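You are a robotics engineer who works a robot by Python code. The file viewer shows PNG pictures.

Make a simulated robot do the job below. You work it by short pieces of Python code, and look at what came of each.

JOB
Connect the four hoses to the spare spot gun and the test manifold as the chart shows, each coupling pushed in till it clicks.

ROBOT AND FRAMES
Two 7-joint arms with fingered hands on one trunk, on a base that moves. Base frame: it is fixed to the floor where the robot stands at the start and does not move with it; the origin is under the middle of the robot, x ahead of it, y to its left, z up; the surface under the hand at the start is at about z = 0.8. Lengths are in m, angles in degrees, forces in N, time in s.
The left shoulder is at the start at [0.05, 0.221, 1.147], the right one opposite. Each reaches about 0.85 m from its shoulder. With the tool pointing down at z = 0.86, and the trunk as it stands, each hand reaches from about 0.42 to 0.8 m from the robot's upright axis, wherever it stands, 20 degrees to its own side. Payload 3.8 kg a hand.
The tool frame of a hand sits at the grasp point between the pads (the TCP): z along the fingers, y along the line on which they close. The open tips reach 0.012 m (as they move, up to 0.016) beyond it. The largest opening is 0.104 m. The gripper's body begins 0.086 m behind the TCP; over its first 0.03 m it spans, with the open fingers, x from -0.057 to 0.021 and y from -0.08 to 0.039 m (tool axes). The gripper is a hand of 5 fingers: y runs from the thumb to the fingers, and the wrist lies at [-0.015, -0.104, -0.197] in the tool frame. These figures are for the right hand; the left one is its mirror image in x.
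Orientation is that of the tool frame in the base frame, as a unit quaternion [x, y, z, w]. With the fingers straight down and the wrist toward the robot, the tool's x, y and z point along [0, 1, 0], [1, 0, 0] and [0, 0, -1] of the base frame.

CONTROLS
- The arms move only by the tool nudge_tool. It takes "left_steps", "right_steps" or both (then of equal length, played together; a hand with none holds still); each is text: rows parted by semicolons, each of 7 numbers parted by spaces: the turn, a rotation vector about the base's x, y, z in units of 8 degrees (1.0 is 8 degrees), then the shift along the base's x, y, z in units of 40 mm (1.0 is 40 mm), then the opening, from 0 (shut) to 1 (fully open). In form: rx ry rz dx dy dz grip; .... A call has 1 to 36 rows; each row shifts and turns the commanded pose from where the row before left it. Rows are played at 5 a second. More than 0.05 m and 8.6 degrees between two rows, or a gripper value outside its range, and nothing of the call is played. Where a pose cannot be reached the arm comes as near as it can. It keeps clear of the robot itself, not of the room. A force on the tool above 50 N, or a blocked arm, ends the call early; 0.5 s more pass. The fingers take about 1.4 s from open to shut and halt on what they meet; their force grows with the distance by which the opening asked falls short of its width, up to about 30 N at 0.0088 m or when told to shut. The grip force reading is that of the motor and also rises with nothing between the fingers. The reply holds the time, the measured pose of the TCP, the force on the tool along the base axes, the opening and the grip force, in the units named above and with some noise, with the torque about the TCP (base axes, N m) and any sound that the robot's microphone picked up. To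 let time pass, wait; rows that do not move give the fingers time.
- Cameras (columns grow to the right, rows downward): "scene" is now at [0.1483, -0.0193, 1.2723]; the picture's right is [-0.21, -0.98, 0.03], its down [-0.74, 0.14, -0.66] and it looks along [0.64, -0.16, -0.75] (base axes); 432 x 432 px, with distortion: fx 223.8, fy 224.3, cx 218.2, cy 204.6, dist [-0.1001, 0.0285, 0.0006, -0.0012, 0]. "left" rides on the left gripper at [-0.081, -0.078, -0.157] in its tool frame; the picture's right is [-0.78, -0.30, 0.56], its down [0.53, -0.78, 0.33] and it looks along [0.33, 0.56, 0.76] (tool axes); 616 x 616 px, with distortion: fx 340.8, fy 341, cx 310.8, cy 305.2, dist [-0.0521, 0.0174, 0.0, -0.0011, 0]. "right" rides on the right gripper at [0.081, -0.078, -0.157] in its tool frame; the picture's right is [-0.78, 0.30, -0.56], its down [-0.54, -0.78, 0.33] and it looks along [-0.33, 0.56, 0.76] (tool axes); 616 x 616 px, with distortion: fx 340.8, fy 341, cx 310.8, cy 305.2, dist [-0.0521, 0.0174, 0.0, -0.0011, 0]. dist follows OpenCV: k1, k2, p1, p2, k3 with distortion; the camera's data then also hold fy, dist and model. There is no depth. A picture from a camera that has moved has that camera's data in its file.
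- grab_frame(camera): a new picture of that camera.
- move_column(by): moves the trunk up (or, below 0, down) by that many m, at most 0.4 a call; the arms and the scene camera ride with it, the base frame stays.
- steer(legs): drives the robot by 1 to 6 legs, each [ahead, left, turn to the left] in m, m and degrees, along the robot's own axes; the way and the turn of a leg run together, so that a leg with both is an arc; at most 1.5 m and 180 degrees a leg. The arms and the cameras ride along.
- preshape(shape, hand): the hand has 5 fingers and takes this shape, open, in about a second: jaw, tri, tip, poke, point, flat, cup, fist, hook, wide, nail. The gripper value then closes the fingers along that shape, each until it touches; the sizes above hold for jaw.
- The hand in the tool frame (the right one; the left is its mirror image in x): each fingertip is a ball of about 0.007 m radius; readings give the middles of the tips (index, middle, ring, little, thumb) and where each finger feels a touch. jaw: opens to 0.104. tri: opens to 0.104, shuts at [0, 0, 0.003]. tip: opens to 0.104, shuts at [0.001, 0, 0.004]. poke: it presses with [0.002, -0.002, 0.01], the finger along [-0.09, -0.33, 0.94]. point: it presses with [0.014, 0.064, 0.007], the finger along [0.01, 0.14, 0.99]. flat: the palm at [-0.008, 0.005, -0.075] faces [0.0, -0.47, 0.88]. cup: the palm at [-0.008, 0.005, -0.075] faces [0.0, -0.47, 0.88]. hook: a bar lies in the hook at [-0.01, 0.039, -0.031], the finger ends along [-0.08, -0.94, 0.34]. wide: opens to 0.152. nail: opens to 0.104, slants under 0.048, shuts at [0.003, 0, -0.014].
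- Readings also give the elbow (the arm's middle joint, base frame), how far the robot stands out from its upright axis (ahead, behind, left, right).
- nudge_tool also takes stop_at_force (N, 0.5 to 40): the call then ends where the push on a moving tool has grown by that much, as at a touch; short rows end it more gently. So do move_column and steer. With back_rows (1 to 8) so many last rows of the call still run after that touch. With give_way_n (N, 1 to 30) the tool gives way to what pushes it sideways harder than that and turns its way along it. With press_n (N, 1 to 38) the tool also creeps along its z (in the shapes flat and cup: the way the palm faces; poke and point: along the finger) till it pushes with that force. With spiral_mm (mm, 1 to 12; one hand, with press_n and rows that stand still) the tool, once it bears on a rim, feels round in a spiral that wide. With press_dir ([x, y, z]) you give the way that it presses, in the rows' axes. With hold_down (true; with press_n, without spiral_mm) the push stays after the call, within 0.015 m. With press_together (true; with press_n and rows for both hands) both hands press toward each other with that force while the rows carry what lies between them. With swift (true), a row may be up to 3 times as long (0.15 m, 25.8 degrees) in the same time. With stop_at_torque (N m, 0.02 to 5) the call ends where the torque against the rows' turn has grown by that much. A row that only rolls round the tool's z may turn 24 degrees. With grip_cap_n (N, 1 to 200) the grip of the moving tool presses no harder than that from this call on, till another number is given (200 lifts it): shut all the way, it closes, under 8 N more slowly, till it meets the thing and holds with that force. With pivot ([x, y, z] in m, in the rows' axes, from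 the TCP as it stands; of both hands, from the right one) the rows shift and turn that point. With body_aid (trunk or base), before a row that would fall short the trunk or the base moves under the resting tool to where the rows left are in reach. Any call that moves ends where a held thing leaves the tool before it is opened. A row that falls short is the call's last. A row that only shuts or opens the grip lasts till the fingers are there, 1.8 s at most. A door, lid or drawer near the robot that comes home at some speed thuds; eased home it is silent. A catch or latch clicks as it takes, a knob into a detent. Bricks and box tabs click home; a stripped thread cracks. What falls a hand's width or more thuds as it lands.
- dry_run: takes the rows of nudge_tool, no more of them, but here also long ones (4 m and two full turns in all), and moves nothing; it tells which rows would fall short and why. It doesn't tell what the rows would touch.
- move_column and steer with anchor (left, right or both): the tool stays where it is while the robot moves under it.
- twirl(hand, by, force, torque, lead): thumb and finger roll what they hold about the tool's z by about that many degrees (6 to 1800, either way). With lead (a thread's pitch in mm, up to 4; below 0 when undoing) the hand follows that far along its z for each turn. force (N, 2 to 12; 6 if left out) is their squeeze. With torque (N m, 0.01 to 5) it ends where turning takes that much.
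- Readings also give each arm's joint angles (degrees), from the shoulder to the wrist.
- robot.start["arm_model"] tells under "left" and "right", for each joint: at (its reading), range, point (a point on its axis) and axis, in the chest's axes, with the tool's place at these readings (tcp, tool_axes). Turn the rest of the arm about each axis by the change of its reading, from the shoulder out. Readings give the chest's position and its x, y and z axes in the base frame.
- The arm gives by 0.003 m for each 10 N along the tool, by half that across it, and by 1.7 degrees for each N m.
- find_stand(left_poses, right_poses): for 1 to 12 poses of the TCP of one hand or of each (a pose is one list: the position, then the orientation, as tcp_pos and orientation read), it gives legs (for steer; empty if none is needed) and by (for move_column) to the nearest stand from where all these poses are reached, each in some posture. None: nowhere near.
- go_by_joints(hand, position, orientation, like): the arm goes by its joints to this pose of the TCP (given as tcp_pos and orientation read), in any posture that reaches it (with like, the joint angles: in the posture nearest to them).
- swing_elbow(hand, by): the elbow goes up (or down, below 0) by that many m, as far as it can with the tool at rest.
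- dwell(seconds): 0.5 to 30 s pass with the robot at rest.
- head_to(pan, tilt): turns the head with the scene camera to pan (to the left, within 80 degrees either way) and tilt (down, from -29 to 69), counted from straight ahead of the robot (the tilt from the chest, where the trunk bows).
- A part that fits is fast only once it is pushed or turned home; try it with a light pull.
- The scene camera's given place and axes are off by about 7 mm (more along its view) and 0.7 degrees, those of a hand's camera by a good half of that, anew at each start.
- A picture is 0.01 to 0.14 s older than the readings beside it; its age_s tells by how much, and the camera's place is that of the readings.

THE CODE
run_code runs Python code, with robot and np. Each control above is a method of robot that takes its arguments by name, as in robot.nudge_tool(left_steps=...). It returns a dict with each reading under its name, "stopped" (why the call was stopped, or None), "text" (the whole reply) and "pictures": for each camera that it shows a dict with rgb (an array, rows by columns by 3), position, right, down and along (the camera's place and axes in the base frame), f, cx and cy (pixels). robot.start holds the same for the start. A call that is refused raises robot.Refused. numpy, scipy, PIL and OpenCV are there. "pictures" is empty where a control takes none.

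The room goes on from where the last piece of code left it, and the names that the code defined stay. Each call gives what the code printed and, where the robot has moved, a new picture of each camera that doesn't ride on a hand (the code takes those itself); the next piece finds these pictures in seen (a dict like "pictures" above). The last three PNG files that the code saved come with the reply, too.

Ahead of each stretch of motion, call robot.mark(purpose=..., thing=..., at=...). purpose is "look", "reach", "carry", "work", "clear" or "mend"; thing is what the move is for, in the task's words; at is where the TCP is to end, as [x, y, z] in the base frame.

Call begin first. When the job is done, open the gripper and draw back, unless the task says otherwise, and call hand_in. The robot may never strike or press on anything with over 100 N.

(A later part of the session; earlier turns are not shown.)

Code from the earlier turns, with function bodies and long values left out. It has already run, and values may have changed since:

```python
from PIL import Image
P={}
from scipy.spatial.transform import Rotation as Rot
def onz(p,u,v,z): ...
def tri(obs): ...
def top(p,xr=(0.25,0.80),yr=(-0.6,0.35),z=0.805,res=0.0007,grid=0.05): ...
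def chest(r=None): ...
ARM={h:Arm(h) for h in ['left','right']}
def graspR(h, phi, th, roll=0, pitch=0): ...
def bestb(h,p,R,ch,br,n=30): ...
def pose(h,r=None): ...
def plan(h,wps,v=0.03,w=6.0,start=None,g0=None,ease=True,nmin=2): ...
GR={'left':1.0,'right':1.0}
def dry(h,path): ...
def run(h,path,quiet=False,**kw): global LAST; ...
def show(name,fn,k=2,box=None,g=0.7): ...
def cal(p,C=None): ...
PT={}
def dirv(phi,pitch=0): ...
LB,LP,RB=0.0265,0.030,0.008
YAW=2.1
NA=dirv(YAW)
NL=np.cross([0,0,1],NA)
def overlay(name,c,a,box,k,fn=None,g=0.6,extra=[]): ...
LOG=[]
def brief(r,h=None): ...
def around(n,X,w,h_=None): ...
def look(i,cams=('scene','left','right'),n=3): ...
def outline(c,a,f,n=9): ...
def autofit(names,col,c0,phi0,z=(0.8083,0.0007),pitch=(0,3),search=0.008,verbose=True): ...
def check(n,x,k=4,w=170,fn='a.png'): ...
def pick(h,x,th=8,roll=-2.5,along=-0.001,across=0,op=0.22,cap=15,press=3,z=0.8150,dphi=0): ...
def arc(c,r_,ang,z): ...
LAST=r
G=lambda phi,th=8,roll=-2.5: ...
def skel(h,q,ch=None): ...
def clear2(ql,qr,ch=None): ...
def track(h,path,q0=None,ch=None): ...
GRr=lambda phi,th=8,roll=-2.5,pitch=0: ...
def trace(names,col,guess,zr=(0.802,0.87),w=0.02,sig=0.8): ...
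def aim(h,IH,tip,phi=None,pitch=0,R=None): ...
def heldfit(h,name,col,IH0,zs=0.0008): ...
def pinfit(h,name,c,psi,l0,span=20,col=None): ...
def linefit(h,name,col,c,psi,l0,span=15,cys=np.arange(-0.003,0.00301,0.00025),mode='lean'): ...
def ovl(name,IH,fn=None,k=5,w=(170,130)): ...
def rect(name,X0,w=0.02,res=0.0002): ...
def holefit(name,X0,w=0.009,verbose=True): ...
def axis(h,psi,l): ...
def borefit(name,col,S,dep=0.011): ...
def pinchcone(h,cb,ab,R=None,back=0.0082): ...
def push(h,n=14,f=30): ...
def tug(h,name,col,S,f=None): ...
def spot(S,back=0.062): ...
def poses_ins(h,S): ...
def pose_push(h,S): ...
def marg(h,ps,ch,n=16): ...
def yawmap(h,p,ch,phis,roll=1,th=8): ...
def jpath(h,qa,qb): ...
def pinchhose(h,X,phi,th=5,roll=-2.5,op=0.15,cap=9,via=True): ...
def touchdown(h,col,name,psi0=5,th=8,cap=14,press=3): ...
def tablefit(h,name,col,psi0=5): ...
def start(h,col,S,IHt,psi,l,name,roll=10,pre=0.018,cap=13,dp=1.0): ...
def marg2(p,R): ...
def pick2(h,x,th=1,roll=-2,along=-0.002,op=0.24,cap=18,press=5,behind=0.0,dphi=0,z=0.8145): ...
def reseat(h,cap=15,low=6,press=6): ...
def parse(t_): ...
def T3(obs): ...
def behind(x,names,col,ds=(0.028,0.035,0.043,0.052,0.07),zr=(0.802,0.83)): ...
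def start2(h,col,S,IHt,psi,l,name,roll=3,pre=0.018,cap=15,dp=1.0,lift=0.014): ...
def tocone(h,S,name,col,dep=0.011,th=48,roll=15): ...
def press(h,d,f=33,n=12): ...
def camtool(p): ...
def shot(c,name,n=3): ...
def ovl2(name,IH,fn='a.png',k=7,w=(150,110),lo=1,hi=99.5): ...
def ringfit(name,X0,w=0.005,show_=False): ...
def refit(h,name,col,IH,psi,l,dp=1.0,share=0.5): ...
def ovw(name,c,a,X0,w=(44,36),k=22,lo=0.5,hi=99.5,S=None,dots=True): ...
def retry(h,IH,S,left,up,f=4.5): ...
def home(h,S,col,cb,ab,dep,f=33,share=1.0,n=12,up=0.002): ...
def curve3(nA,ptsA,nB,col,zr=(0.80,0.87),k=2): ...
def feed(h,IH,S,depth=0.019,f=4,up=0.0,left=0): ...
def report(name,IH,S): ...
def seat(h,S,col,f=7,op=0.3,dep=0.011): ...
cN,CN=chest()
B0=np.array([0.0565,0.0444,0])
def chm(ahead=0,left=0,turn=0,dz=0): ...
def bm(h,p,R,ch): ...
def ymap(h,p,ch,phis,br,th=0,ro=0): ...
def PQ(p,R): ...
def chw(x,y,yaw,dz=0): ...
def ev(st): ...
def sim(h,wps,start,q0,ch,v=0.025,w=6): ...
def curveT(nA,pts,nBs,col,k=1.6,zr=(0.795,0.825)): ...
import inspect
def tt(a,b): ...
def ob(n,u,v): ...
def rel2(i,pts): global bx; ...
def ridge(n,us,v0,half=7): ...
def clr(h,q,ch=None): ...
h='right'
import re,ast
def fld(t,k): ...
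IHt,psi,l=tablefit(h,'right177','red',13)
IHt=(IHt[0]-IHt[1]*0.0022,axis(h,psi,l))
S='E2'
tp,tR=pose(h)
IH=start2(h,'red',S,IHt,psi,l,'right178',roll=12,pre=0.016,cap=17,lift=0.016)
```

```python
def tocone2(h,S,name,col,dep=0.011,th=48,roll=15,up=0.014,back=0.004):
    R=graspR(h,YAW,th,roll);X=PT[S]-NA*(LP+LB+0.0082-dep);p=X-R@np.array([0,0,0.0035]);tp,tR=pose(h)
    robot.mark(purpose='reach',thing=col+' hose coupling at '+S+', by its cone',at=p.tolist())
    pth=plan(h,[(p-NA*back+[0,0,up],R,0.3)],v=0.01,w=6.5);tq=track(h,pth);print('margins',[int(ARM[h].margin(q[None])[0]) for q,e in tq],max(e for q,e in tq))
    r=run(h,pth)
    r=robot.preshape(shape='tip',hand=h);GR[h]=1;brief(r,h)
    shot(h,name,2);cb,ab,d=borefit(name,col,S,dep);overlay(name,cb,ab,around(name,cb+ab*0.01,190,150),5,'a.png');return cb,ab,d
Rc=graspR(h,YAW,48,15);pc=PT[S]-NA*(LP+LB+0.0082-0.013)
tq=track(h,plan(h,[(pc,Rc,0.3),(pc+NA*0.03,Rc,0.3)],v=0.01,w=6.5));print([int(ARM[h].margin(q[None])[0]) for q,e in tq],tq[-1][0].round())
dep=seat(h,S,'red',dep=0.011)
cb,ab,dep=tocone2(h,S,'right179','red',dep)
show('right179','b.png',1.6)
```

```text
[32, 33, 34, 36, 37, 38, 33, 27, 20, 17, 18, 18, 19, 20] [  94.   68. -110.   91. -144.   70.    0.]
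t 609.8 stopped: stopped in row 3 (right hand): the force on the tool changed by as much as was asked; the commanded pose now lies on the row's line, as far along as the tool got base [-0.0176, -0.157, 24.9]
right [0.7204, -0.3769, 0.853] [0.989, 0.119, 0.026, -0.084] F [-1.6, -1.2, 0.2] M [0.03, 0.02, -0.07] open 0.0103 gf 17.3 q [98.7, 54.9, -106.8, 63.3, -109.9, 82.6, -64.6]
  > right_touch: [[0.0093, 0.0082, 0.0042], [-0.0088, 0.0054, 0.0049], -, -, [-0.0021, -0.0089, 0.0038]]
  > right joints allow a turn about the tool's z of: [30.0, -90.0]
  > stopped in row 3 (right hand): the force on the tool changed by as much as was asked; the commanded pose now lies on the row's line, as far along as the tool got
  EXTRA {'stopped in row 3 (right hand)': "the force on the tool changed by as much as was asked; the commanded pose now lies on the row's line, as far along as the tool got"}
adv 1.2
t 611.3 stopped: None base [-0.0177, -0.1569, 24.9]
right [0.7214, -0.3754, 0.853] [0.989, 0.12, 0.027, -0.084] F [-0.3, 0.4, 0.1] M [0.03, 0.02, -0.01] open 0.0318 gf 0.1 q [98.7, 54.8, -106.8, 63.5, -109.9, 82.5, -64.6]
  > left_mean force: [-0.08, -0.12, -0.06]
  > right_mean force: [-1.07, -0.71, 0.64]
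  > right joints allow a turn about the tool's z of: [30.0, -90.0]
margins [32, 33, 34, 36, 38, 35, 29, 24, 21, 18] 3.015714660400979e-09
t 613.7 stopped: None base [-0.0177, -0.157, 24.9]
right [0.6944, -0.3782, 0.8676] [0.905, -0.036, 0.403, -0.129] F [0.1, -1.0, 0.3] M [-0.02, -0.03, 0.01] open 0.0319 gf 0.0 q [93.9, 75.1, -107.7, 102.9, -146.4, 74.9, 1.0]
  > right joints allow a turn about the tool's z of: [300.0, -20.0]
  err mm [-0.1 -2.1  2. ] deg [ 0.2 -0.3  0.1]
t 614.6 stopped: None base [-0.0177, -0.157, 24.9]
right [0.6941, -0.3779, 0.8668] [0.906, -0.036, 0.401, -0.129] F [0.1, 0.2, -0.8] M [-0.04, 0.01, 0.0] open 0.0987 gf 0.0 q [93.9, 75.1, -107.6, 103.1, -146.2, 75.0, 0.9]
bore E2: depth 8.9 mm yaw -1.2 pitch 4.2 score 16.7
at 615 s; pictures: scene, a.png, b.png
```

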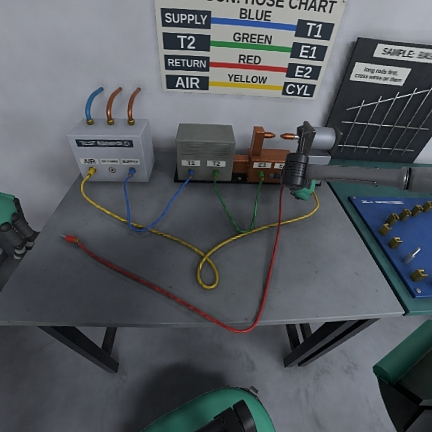

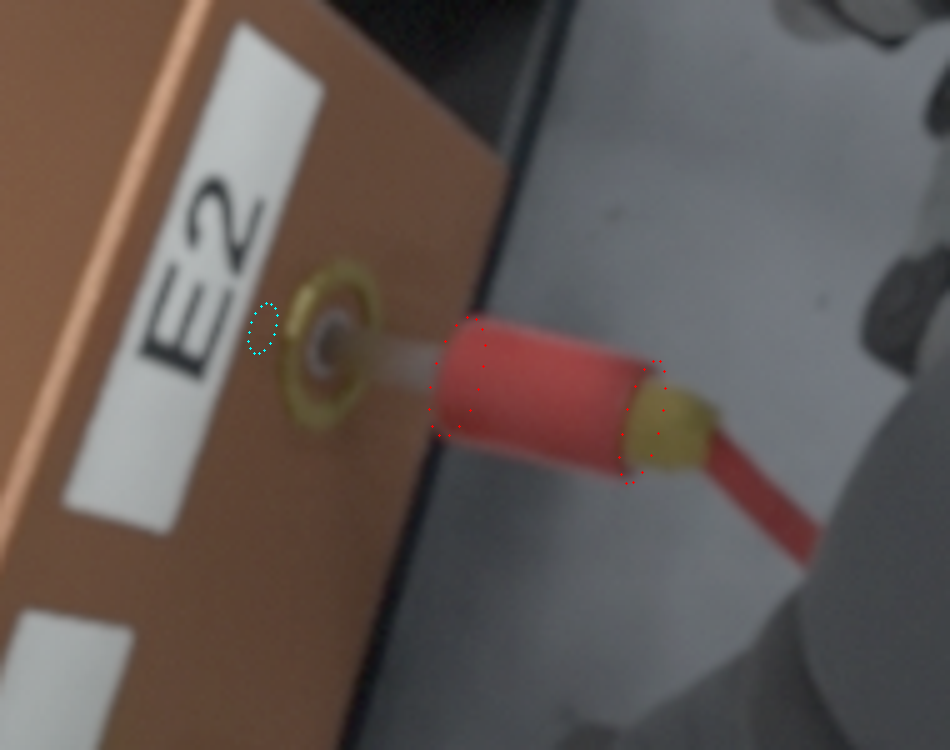

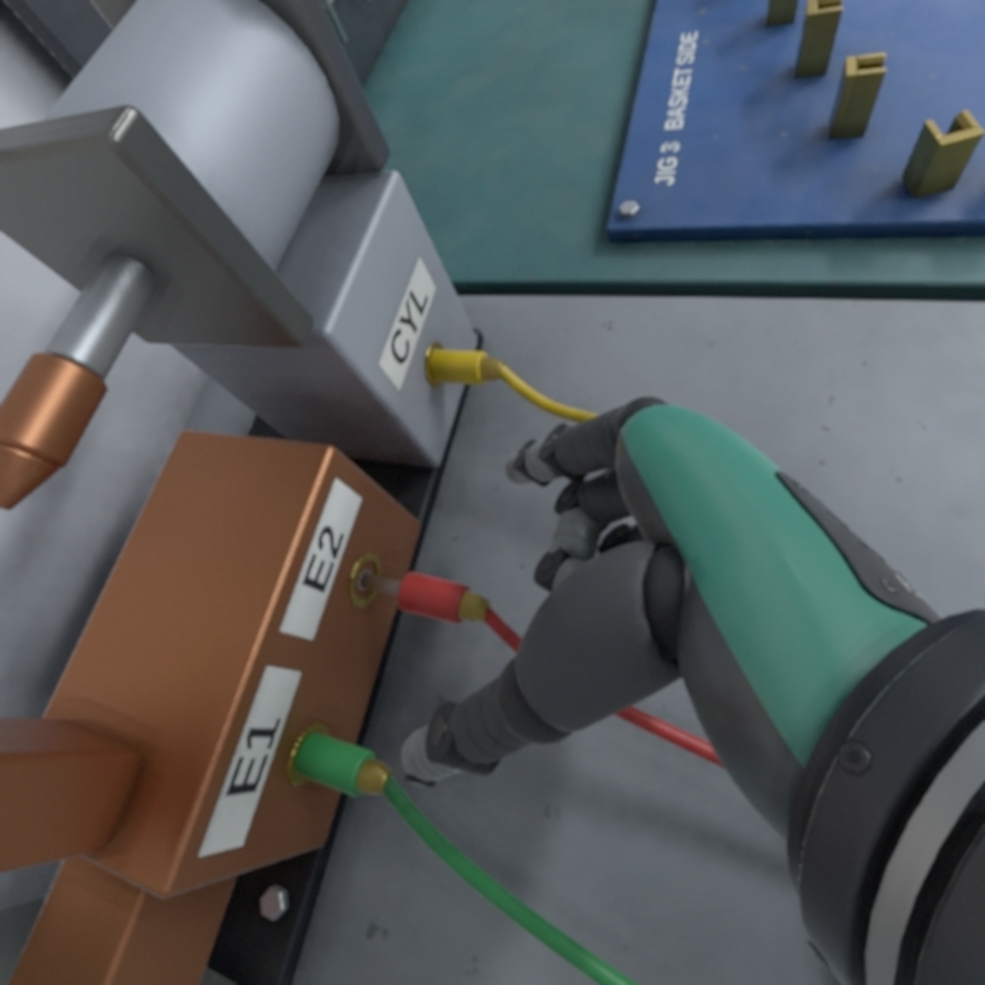

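```python
r=home(h,S,'red',cb-[0,0,0.0005],ab,dep,f=33,n=13,up=0.002,share=1)
shot(h,'right180',2);cb2,ab2,dep2=borefit('right180','red',S,0.03);overlay('right180',cb2,ab2,around('right180',cb2,190,150),5,'a.png');
```

```text
err [-2.3 -1.4  1.9]
t 617.9 stopped: None base [-0.0177, -0.1569, 24.9]
right [0.6968, -0.3752, 0.8472] [0.906, -0.037, 0.402, -0.129] F [-1.4, 1.3, -0.8] M [-0.01, 0.0, -0.04] open 0.0042 gf 19.9 q [91.6, 72.9, -108.1, 100.4, -147.2, 73.4, 3.0]
  > left_mean force: [-0.14, -0.09, 0.19]
  > right_mean force: [-0.58, 0.68, 0.57]
  > right_touch: [[0.0021, 0.0061, 0.0051], -, -, -, [0.0011, -0.0023, 0.0032]]
  > right joints allow a turn about the tool's z of: [300.0, -20.0]
mid vs cone along 0.8 left -2.3 up -0.9 [0.001, 0.011, 0.004] [-0.001, -0.007, 0.0029]
straighten [ 0.  -1.2  6.6]
t 621.0 stopped: None base [-0.0176, -0.1569, 24.9]
right [0.7198, -0.3752, 0.8533] [0.908, -0.041, 0.396, -0.126] F [-19.4, 2.1, -1.3] M [0.0, 0.11, -0.32] open 0.0018 gf 29.9 q [91.7, 69.7, -106.7, 94.0, -144.3, 71.9, -0.4]
  > left_mean force: [-0.03, -0.12, 0.01]
  > right_mean force: [-21.71, 1.75, -2.06]
  > right_touch: [[0.0001, 0.007, 0.0045], -, -, -, [-0.0064, -0.0023, 0.0003]]
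  > right joints allow a turn about the tool's z of: [300.0, -20.0]
advanced 23.0 mm heard None [[0.0015, 0.009, 0.0032], [-0.0082, -0.0035, -0.0579], [-0.0249, -0.0052, -0.0653], [-0.0375, -0.0067, -0.07], [-0.0094, -0.0058, 0.001]]
bore E2: depth 29.5 mm yaw 4.1 pitch 2.4 score 13.6
at 621 s; pictures: scene, a.png
```

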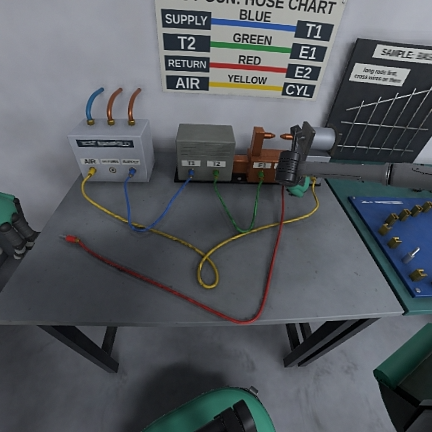

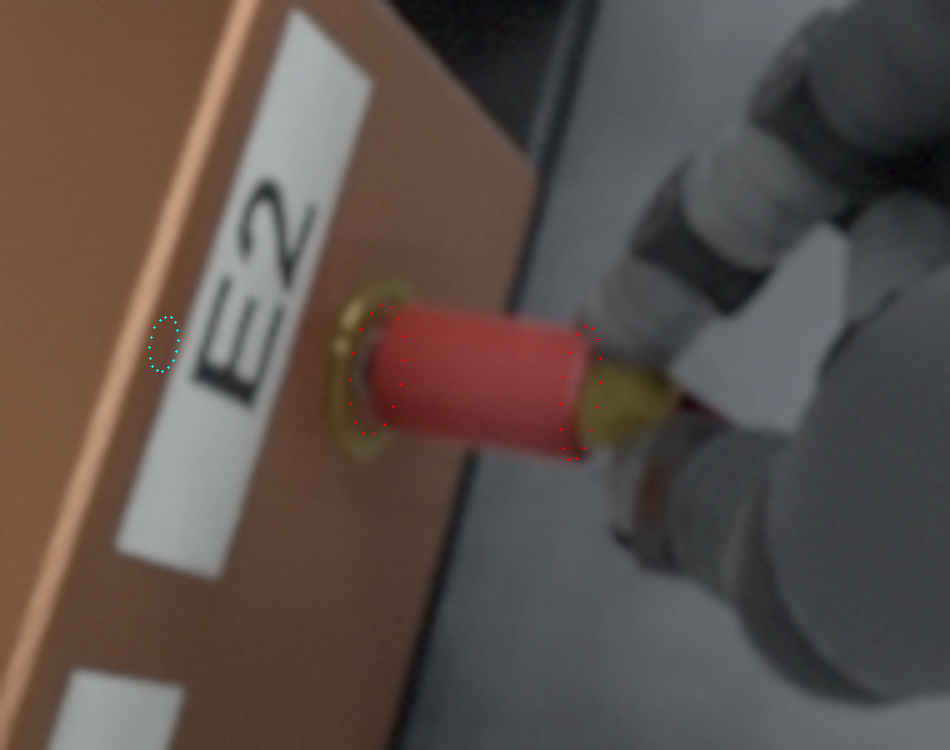

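```python
tp,tR=pose(h)
for nm,X in zip(('index','thumb'),np.array(LAST['right_fingertips'])[[0,4]]):
    d=tp+tR@X-PT[S];print(nm,'along %.1f left %.1f up %.1f'%(d@NA*1e3,d@NL*1e3,d[2]*1e3))
for X in (LAST['right_touch'][0],LAST['right_touch'][4]):
    d=tp+tR@X-PT[S];print('touch along %.1f left %.1f up %.1f'%(d@NA*1e3,d@NL*1e3,d[2]*1e3))
for i,t in enumerate(LOG):
    if fld(t,'right_shape')=='tip' and float(fld(t,'right_grasp_force'))>25:
        ft=ast.literal_eval(fld(t,'right_fingertips'));print(i,fld(t,'time_s'),fld(t,'right_tcp_pos'),fld(t,'right_contact_force'),ft[0],ft[4],fld(t,'heard'))
```

```text
index along -31.4 left -9.2 up 1.3
thumb along -40.2 left 6.9 up -1.1
touch along -31.4 left -6.7 up -0.0
touch along -38.8 left 2.8 up 0.5
4 49.2 [0.6813, 0.2488, 0.8519] [-18.1, -3.3, 1.8] [0.0013, 0.0129, 0.0043] [-0.0013, -0.0058, 0.0027] None
5 50.9 [0.684, 0.2463, 0.8513] [-23.9, -0.8, 2.6] [0.0017, 0.0119, 0.0037] [-0.0013, -0.0058, 0.0027] None
6 52.9 [0.6964, 0.2468, 0.8546] [-20.7, -1.9, 3.4] [0.0017, 0.0119, 0.0037] [-0.0013, -0.0058, 0.0027] snap
7 53.7 [0.6971, 0.2482, 0.8534] [-27.3, -2.6, 2.7] [0.0017, 0.0119, 0.0037] [-0.0019, -0.0062, 0.0031] None
8 55.1 [0.6962, 0.2475, 0.8524] [-15.1, -1.9, 3.6] [0.0017, 0.0119, 0.0037] [-0.0018, -0.0064, 0.0034] None
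9 56.4 [0.6927, 0.2465, 0.8518] [6.9, 2.6, 4.3] [0.0015, 0.0117, 0.0036] [-0.0014, -0.0071, 0.0038] None
75 256.9 [0.7159, -0.4874, 0.8509] [-30.1, 1.7, 1.8] [0.0011, 0.0059, 0.0042] [-0.0084, -0.0098, 0.0021] None
76 259.2 [0.7264, -0.4878, 0.8505] [-21.8, -0.7, 1.5] [0.0021, 0.0032, 0.0029] [-0.0084, -0.0098, 0.0021] snap
77 260.3 [0.7252, -0.4863, 0.8494] [8.6, -5.0, 1.3] [0.0021, 0.0038, 0.003] [-0.007, -0.009, 0.002] None
122 397.5 [0.697, -0.3066, 0.8481] [-30.9, 0.1, -0.4] [0.001, 0.0088, 0.0039] [-0.0005, -0.009, 0.0032] None
123 400.1 [0.7156, -0.3035, 0.8518] [-35.4, -0.8, 1.9] [0.001, 0.0088, 0.0039] [-0.0005, -0.009, 0.0032] snap
124 401.5 [0.711, -0.3038, 0.8523] [6.7, -1.4, 0.6] [0.0009, 0.0081, 0.004] [0.0002, -0.0087, 0.0027] None
141 437.6 [0.7154, -0.1568, 0.8529] [-25.2, -1.6, 1.9] [0.001, 0.0078, 0.0035] [-0.0069, -0.0089, 0.0024] snap
142 438.6 [0.7128, -0.1557, 0.8534] [6.3, 0.0, -0.4] [0.0016, 0.0079, 0.005] [-0.0042, -0.0083, 0.0022] None
165 502.1 [0.7126, -0.0718, 0.8537] [-26.3, 1.5, 1.0] [-0.0004, 0.0115, 0.0059] [-0.0061, -0.0052, 0.002] snap
166 503.2 [0.7083, -0.072, 0.8529] [6.3, 0.9, -0.3] [0.0009, 0.0119, 0.0051] [-0.0039, -0.0043, 0.0019] None
181 541.5 [0.7057, 0.1142, 0.854] [-31.5, -2.3, 1.4] [0.0008, 0.0103, 0.005] [-0.0061, -0.0085, 0.0027] snap
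216 621.0 [0.7198, -0.3752, 0.8533] [-19.4, 2.1, -1.3] [0.0015, 0.009, 0.0032] [-0.0094, -0.0058, 0.001] None
at 621 s; pictures: none, as the robot has not moved
```

```python
r=press(h,NL*0.0008+np.array([0,0,0.001]),34,7)
shot(h,'right181',2);cb2,ab2,dep2=borefit('right181','red',S,0.03);overlay('right181',cb2,ab2,around('right181',cb2,190,150),5,'a.png');
```

```text
t 622.7 stopped: None base [-0.0179, -0.157, 24.9]
right [0.7243, -0.3742, 0.8537] [0.909, -0.043, 0.395, -0.124] F [-34.6, -0.7, -0.5] M [0.06, 0.19, -0.41] open 0.0022 gf 29.8 q [91.6, 68.4, -106.4, 91.8, -143.3, 71.6, -1.3]
  > left_mean force: [-0.03, -0.28, 0.26]
  > right_mean force: [-30.1, -0.37, -1.24]
  > right_touch: [[0.0011, 0.0085, 0.0044], -, -, -, [-0.0084, -0.0022, -0.0002]]
  > right joints allow a turn about the tool's z of: [360.0, -30.0]
  > heard: snap
  EXTRA {'heard': 'snap'}
advanced 5.5 mm heard snap [[0.0015, 0.009, 0.0032], [-0.0082, -0.0035, -0.0579], [-0.0249, -0.0052, -0.0653], [-0.0375, -0.0067, -0.07], [-0.0109, -0.0045, 0.0009]]
bore E2: depth 30.8 mm yaw 5.3 pitch 0.8 score 13.1
at 623 s; pictures: scene, a.png
```

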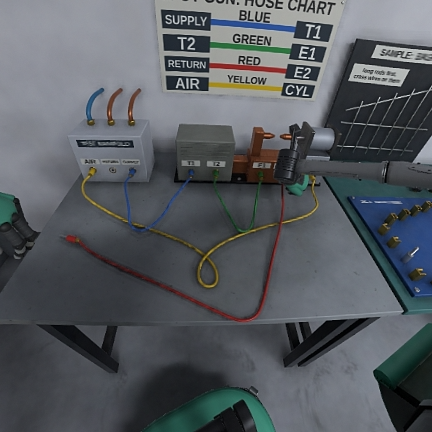

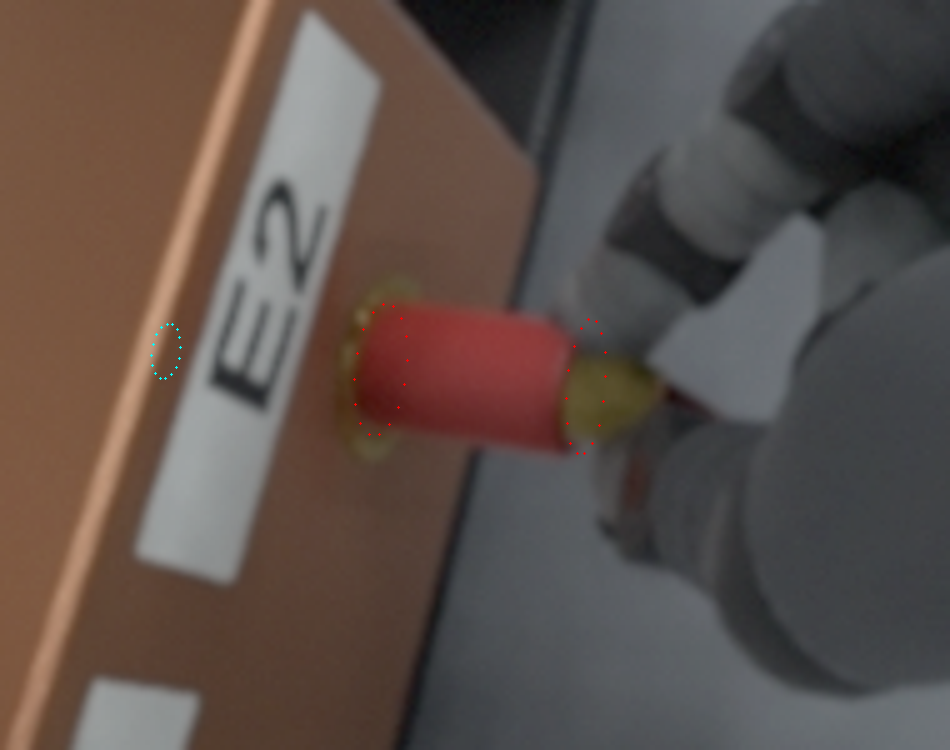

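```python
tug(h,'right182','red',S,f=32)
overlay('right182',cb2,ab2,around('right182',cb2,190,150),5,'a.png');
```

```text
t 623.8 stopped: None base [-0.0175, -0.1569, 25.0]
right [0.7212, -0.3738, 0.8542] [0.905, -0.04, 0.403, -0.127] F [7.9, -0.4, -3.2] M [-0.01, -0.02, -0.2] open 0.0017 gf 30.2 q [91.3, 70.3, -106.1, 95.1, -145.5, 72.2, 0.4]
  > left_mean force: [0.09, 0.36, -0.35]
  > right_mean force: [7.27, -0.72, -2.41]
  > right_touch: [[0.0023, 0.0071, 0.004], -, -, -, [-0.0059, -0.0027, 0.0006]]
  > right joints allow a turn about the tool's z of: [300.0, -20.0]
pull 7.2 N
t 624.5 stopped: None base [-0.0179, -0.157, 24.9]
right [0.7188, -0.3738, 0.8544] [0.906, -0.037, 0.401, -0.129] F [-0.2, 0.1, 0.6] M [-0.01, -0.03, -0.04] open 0.0214 gf 0.0 q [91.4, 70.4, -106.1, 95.3, -145.4, 72.1, 0.0]
  > right joints allow a turn about the tool's z of: [300.0, -20.0]
bore E2: depth 30.4 mm yaw 0.7 pitch 2.0 score 14.0
at 625 s; pictures: scene, a.png
```

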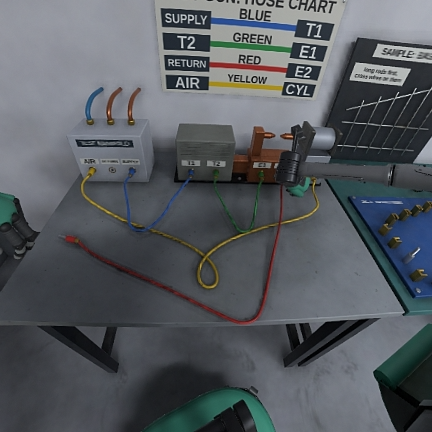

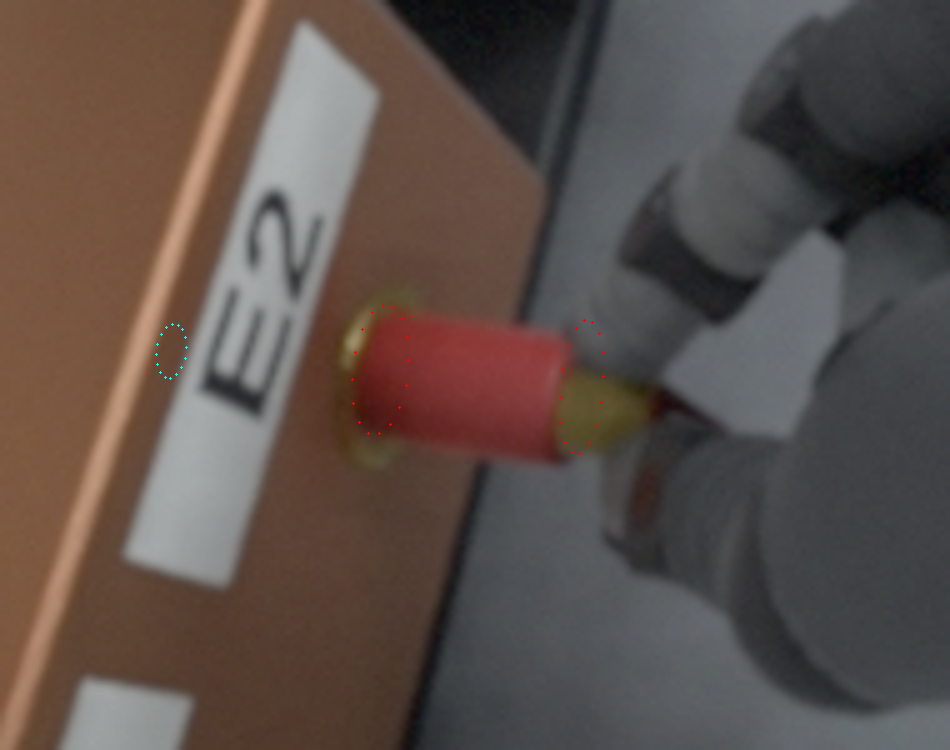

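```python
pa=cal(P['left159']);print('leg foot',onz(pa,455/1.6,752/1.6,0).round(3),onz(pa,455/1.6,768/1.6,0).round(3))
ps=cal(P['scene170']);print('legs',onz(ps,268/2.3,855/2.3,0).round(3),onz(ps,657/2.3,840/2.3,0).round(3))
for z_ in (0.1,0.2,0.28):
    print(z_,[np.linalg.norm(onz(ps,u/2.3,v/2.3,z_)[:2]-[-0.0177,-0.157]).round(3) for u,v in ((335,990),(400,930),(520,893),(580,895),(625,990))])
print(robot.start['stands out'])
shot('scene','scene183',6);shot('left','left183',3)
top(cal(P['scene183']),(0.18,0.78),(-0.6,0.33),z=0.805,res=0.001).save('a.png')
```

```text
leg foot [-0.039  0.455  0.   ] [-0.068  0.45   0.   ]
legs [0.323 0.266 0.   ] [ 0.356 -0.547  0.   ]
0.1 [np.float64(0.268), np.float64(0.256), np.float64(0.287), np.float64(0.333), np.float64(0.292)]
0.2 [np.float64(0.254), np.float64(0.247), np.float64(0.275), np.float64(0.314), np.float64(0.272)]
0.28 [np.float64(0.244), np.float64(0.24), np.float64(0.265), np.float64(0.3), np.float64(0.256)]
[0.613, 0.316, 0.49, 0.502]
at 625 s; pictures: a.png
```

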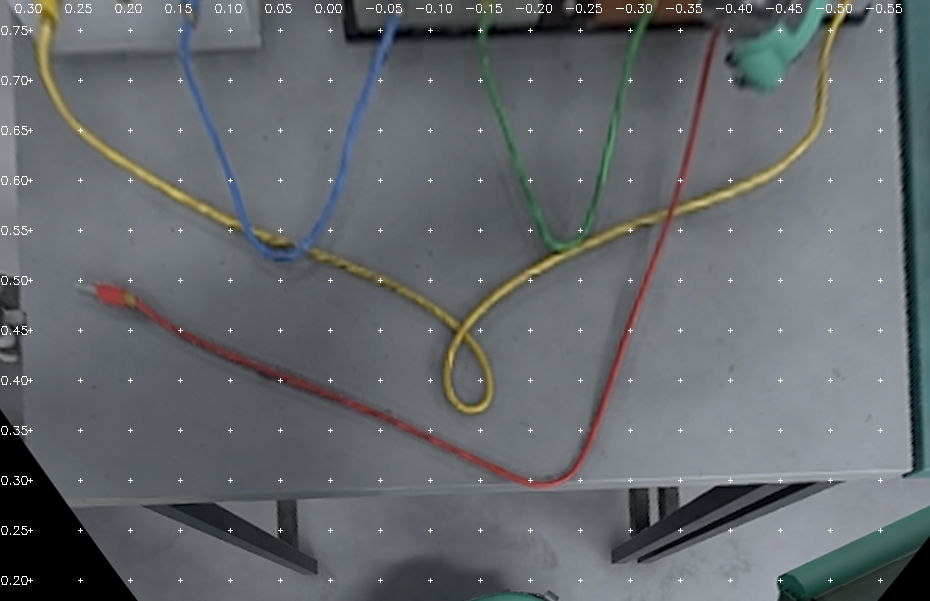

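```python
X,e=tri([(cal(P['right159']),930/1.6,262/1.6),(cal(P['right157']),878/1.6,432/1.6)]);print('bench corner',X.round(3),e.round(3))
print(cN,B0,chest()[0])
keys=[((0.487,0.21,0.812),GRr(63,1,-2)),((0.60,0.185,0.865),GRr(10,1,6)),((0.655,0.18,0.853),GRr(-3,1,8)),((0.705,0.18,0.853),GRr(-3,1,8)),((0.68,0.18,0.875),GRr(2,48,15)),((0.705,0.18,0.853),GRr(2,48,15))]
for st in [(0.0565,0.0444,25),(0.0565,0.0444,35),(0.0565,0.0444,45),(0.06,0.07,25),(0.06,0.07,35),(0.06,0.07,45),(0.07,0.09,25),(0.05,0.09,40),(0.08,0.04,40)]:
    ch=chw(*st);o=[bestb('right',p,R,ch,1) for p,R in keys];print(st,[m for m,q in o],o[0][1],o[3][1],o[5][1])
```

```text
bench corner [-0.075  0.477  0.742] [0.001 0.001]
[0.0653 0.0481 1.1573] [0.0565 0.0444 0.    ] [-0.0072 -0.1549  1.1539]
(0.0565, 0.0444, 25) [24, 20, 15, -1, 14, 26] [105, 8, -121, 99, -112, 91, -32] None [98, 12, -118, 71, -121, 89, 22]
(0.0565, 0.0444, 35) [17, 18, 16, 18, 21, 21] [100, 24, -117, 108, -117, 98, -29] [100, 16, -121, 42, -80, 97, -29] [98, 28, -117, 83, -124, 94, 27]
(0.0565, 0.0444, 45) [17, 18, 13, 16, 16, 15] [103, 35, -122, 117, -116, 98, -22] [102, 38, -115, 62, -87, 99, -20] [28, -8, 4, 94, 124, 95, -42]
(0.06, 0.07, 25) [22, 16, 11, 15, 20, 23] [108, 10, -125, 105, -111, 89, -29] [94, -2, -114, 20, -88, 100, -41] [97, 18, -116, 78, -126, 92, 23]
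(0.06, 0.07, 35) [9, 16, 14, 17, 18, 21] [91, 31, -108, 114, -126, 106, -32] [101, 24, -116, 53, -85, 98, -25] [100, 33, -119, 89, -125, 94, 29]
(0.06, 0.07, 45) [14, 16, 15, 20, 8, 17] [100, 41, -120, 122, -120, 101, -22] [108, 42, -124, 69, -83, 95, -19] [24, -6, 4, 100, 127, 96, -43]
(0.07, 0.09, 25) [10, 18, 21, 13, 17, 16] [89, 22, -107, 110, -128, 105, -36] [94, 11, -104, 41, -97, 102, -31] [35, -5, -21, 84, 138, 99, -34]
(0.05, 0.09, 40) [13, 19, 19, 15, 15, 22] [98, 40, -117, 121, -124, 102, -27] [100, 38, -111, 63, -92, 100, -23] [103, 44, -123, 96, -126, 93, 31]
(0.08, 0.04, 40) [18, 12, 20, 18, 13, 17] [104, 25, -121, 113, -113, 97, -21] [104, 29, -120, 61, -82, 97, -19] [99, 36, -117, 92, -125, 98, 33]
at 625 s; pictures: none, as the robot has not moved
```

```python
h='right';tp,tR=pose(h)
wr=[(tp+[-0.012,0,0.028],tR,0.36),((0.655,-0.35,0.91),GRr(5,42,14),0.4),((0.55,-0.22,0.92),GRr(26,20,10),0.6),((0.438,-0.078,0.89),GRr(52,2,2),0.8)]
pr=plan(h,wr,v=0.026,w=6.5);tq=track(h,pr);print(len(pr),[int(ARM[h].margin(q[None])[0]) for q,e in tq],max(e for q,e in tq),tq[-1][0].round(),[clr(h,q)[0] for q,e in tq[:8]])
print(min(clear2(np.array(LAST['left_joint angles']),q) for q,e in tq))
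r=dry(h,pr)
if 'every row' in r['text']:
    robot.mark(purpose='clear',thing='red hose coupling at E2',at=list(wr[-1][0]))
    r=run(h,pr)
    r=robot.preshape(shape='tri',hand=h);GR[h]=1;brief(r,h)
    look(184,('scene',),n=3);show('scene184','a.png',2.3)
```

```text
22 [18, 19, 19, 20, 21, 23, 24, 26, 26, 24, 21, 19, 17, 15, 13, 11, 10, 9, 8, 8, 8, 7] 2.967134403876641e-10 [ 100.   33. -102.  115. -115.  107.  -35.] [0.011, 0.015, 0.02, 0.028, 0.041, 0.059, 0.077, 0.094]
0.153
dry 21 rows: every row is in reach
right fingertips at the last pose, as now bent (base frame): [[0.459, -0.094, 0.885], [0.43, -0.084, 0.941], [0.417, -0.096, 0.948], [0.409, -0.105, 0.954], [0.416, -0.059, 0.888]]
t 629.3 stopped: None base [-0.0177, -0.1569, 24.9]
right [0.4372, -0.0792, 0.8903] [0.898, 0.44, 0.007, -0.024] F [-0.1, 0.9, -0.5] M [-0.01, -0.01, 0.01] open 0.0846 gf 0.0 q [107.5, 31.3, -109.5, 115.6, -109.5, 101.8, -33.0]
  > right joints allow a turn about the tool's z of: [230.0, -110.0]
  err mm [-0.8 -1.2  0.3] deg [0.  0.1 0.2]
t 630.2 stopped: None base [-0.0177, -0.157, 24.9]
right [0.4371, -0.0796, 0.8906] [0.898, 0.439, 0.008, -0.024] F [0.1, -0.3, -0.5] M [0.0, -0.01, 0.02] open 0.0946 gf 0.0 q [107.5, 31.4, -109.4, 115.7, -109.5, 101.8, -33.0]
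at 630 s; pictures: scene, a.png
```

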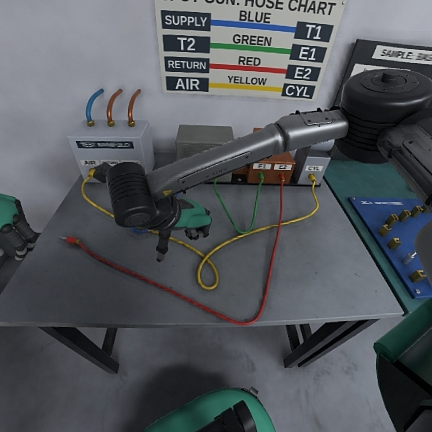

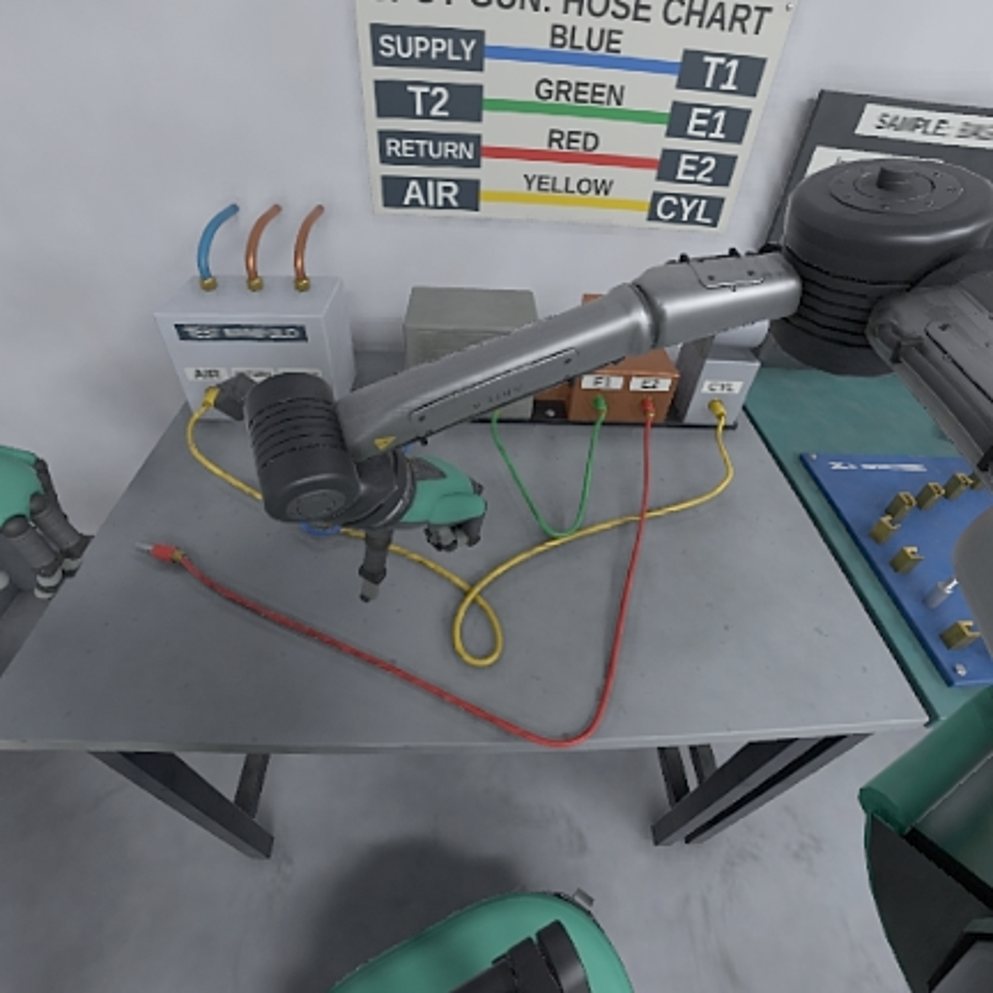

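```python
d=np.array([0.054,0.05])-[-0.0177,-0.157];t=np.radians(24.9+2.5);leg=[float(d@[np.cos(t),np.sin(t)]),float(d@[-np.sin(t),np.cos(t)]),10.1];print(leg)
robot.mark(purpose='reach',thing='second red coupling, by its body',at=[0.49,0.212,0.89])
r=robot.steer(legs=[leg]);brief(r);LAST=r
look(185,n=4);show('scene185','a.png',2.3);show('right185','b.png',1.6);show('left185','c.png',1.6)
```

```text
[0.1589177185645373, 0.15078146015423294, 10.1]
t 632.8 stopped: None base [0.0439, 0.0493, 34.8]
left [0.3523, 0.5112, 0.9175] [0.983, 0.17, -0.011, -0.071] F [0.3, -0.6, -0.7] M [-0.01, 0.01, 0.02] open 0.0243 gf 0.1 q [86.0, 49.1, -76.3, 83.3, 108.9, -84.4, -72.5]
right [0.4742, 0.2101, 0.8915] [0.857, 0.515, 0.005, -0.025] F [0.9, 0.1, -0.9] M [-0.01, -0.01, -0.01] open 0.102 gf 0.0 q [107.5, 31.4, -109.4, 115.7, -109.5, 101.8, -32.9]
at 633 s; pictures: scene, a.png, b.png, c.png
```

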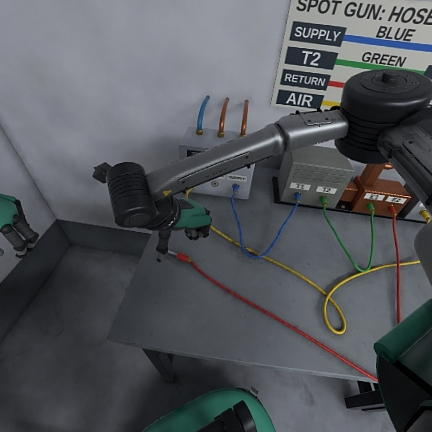

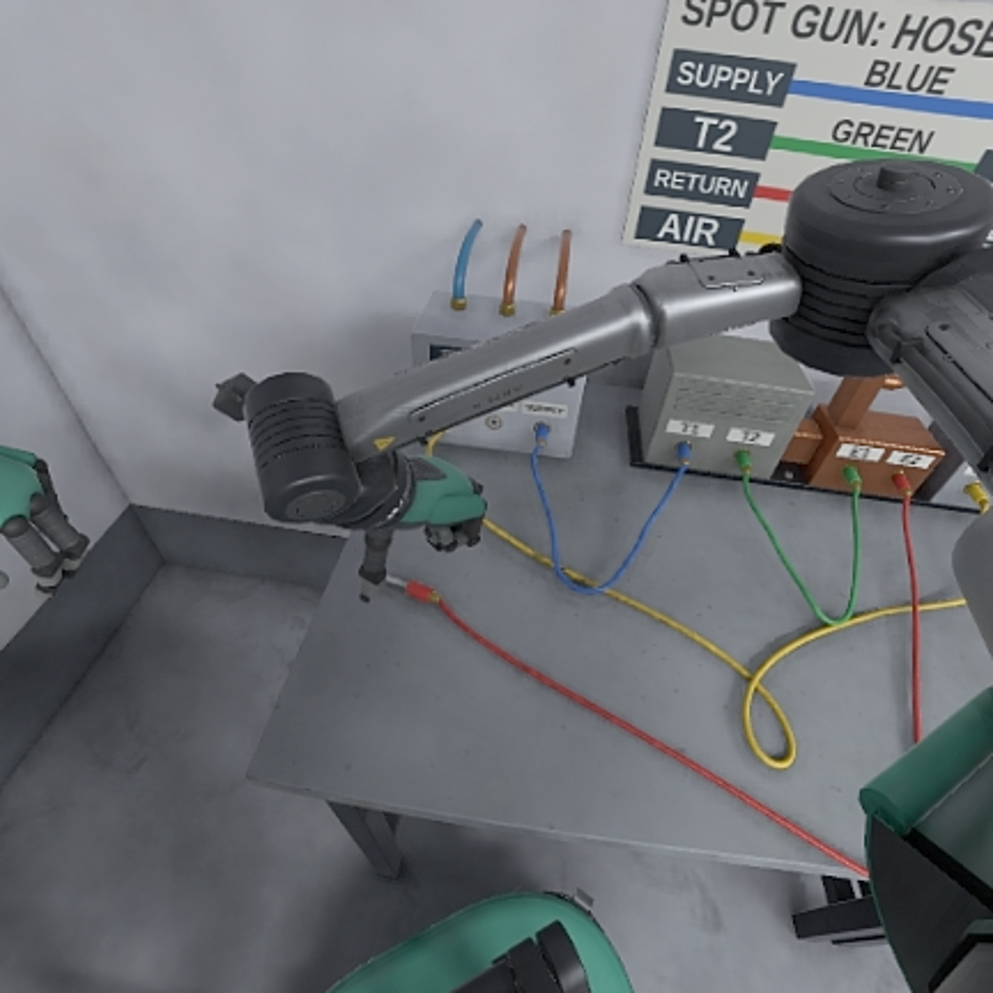

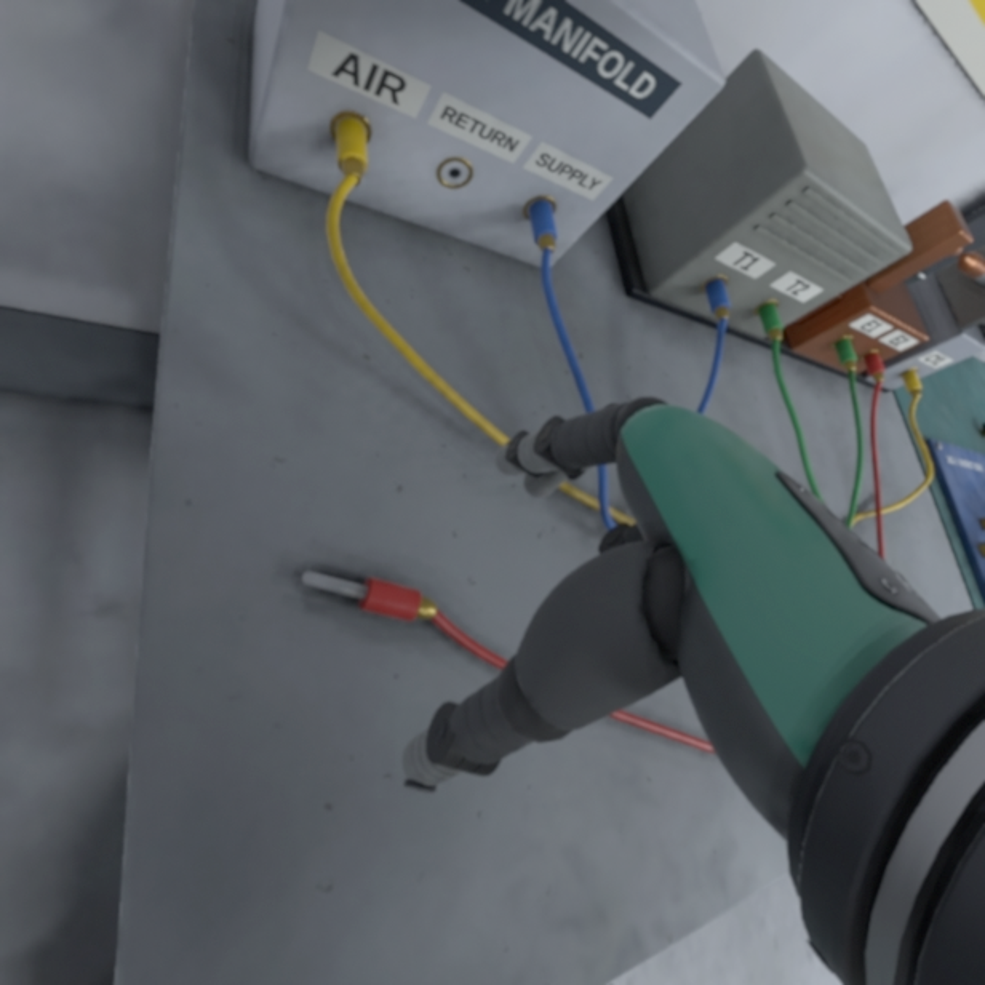

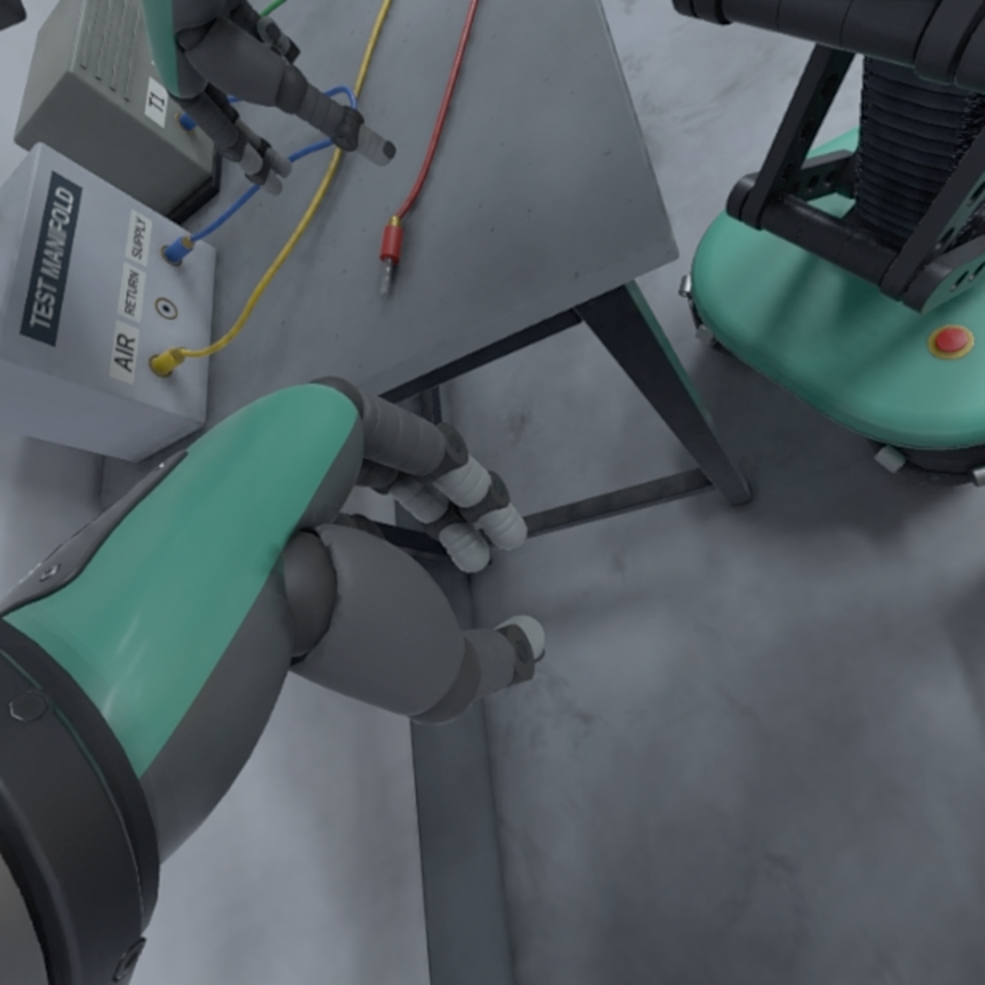

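```python
c0=onz(cal(P['right185']),392/1.6,599/1.6,0.8083);print(c0)
x2=autofit(['right185'],'red',c0,72,z=(0.8083,0.0002),pitch=(0,0.5),search=0.002)
x2b=autofit(['right185','left185'],'red',c0,72,z=(0.8085,0.002),pitch=(0,5),search=0.002)
x2c=autofit(['left185'],'red',c0,72,z=(0.8083,0.0002),pitch=(0,0.5),search=0.002)
ims=[overlay(n,x2[:3],dirv(x2[3],x2[4]),around(n,x2[:3]+dirv(x2[3])*0.01,*w),k) for n,w,k in (('right185',(130,100),6),('left185',(70,75),8))]
for n in ('right185','left185','scene185'):
    o,im=ringfit(n,PT['RETURN']);ims.append(Image.fromarray(im).resize((300,300)) if not isinstance(im,Image.Image) else im)
im=Image.new('RGB',(ims[0].width+ims[1].width,900));im.paste(ims[0],(0,0));im.paste(ims[1],(ims[0].width,0))
for i in range(3): im.paste(ims[2+i],(300*i,600))
im.save('a.png')
ch=chest()
for p,R in keys: print(bestb('right',p,R,ch,1))
```

```text
[0.483  0.2133 0.8083]
auto [0.4828 0.2145 0.8083] phi 74.9 pitch -0.0 score 23.5
auto [0.4831 0.214  0.8069] phi 73.5 pitch -4.6 score 48.2
auto [0.4822 0.2154 0.8083] phi 79.2 pitch 0.1 score 24.4
right185 dir [ 0.76 -0.35 -0.55] L 0.38 ring (np.float64(-0.2), np.float64(0.0), np.float64(0.062)) hole (np.float64(-0.2), np.float64(-0.2), np.float64(1.048))
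left185 dir [ 0.75 -0.56 -0.36] L 0.64 ring (np.float64(-1.8), np.float64(-1.0), np.float64(0.034)) hole (np.float64(-1.4), np.float64(-0.8), np.float64(1.132))
scene185 dir [ 0.78  0.11 -0.61] L 0.69 ring (np.float64(0.4), np.float64(0.2), np.float64(0.004)) hole (np.float64(0.2), np.float64(0.0), np.float64(0.698))
(21, [105, 24, -122, 108, -115, 94, -29])
(19, [110, 26, -123, 78, -83, 96, -17])
(15, [101, 25, -113, 59, -87, 100, -19])
(17, [99, 15, -119, 36, -82, 98, -33])
(15, [34, -8, -9, 89, 128, 100, -40])
(23, [99, 29, -118, 82, -124, 92, 26])
at 633 s; pictures: a.png
```

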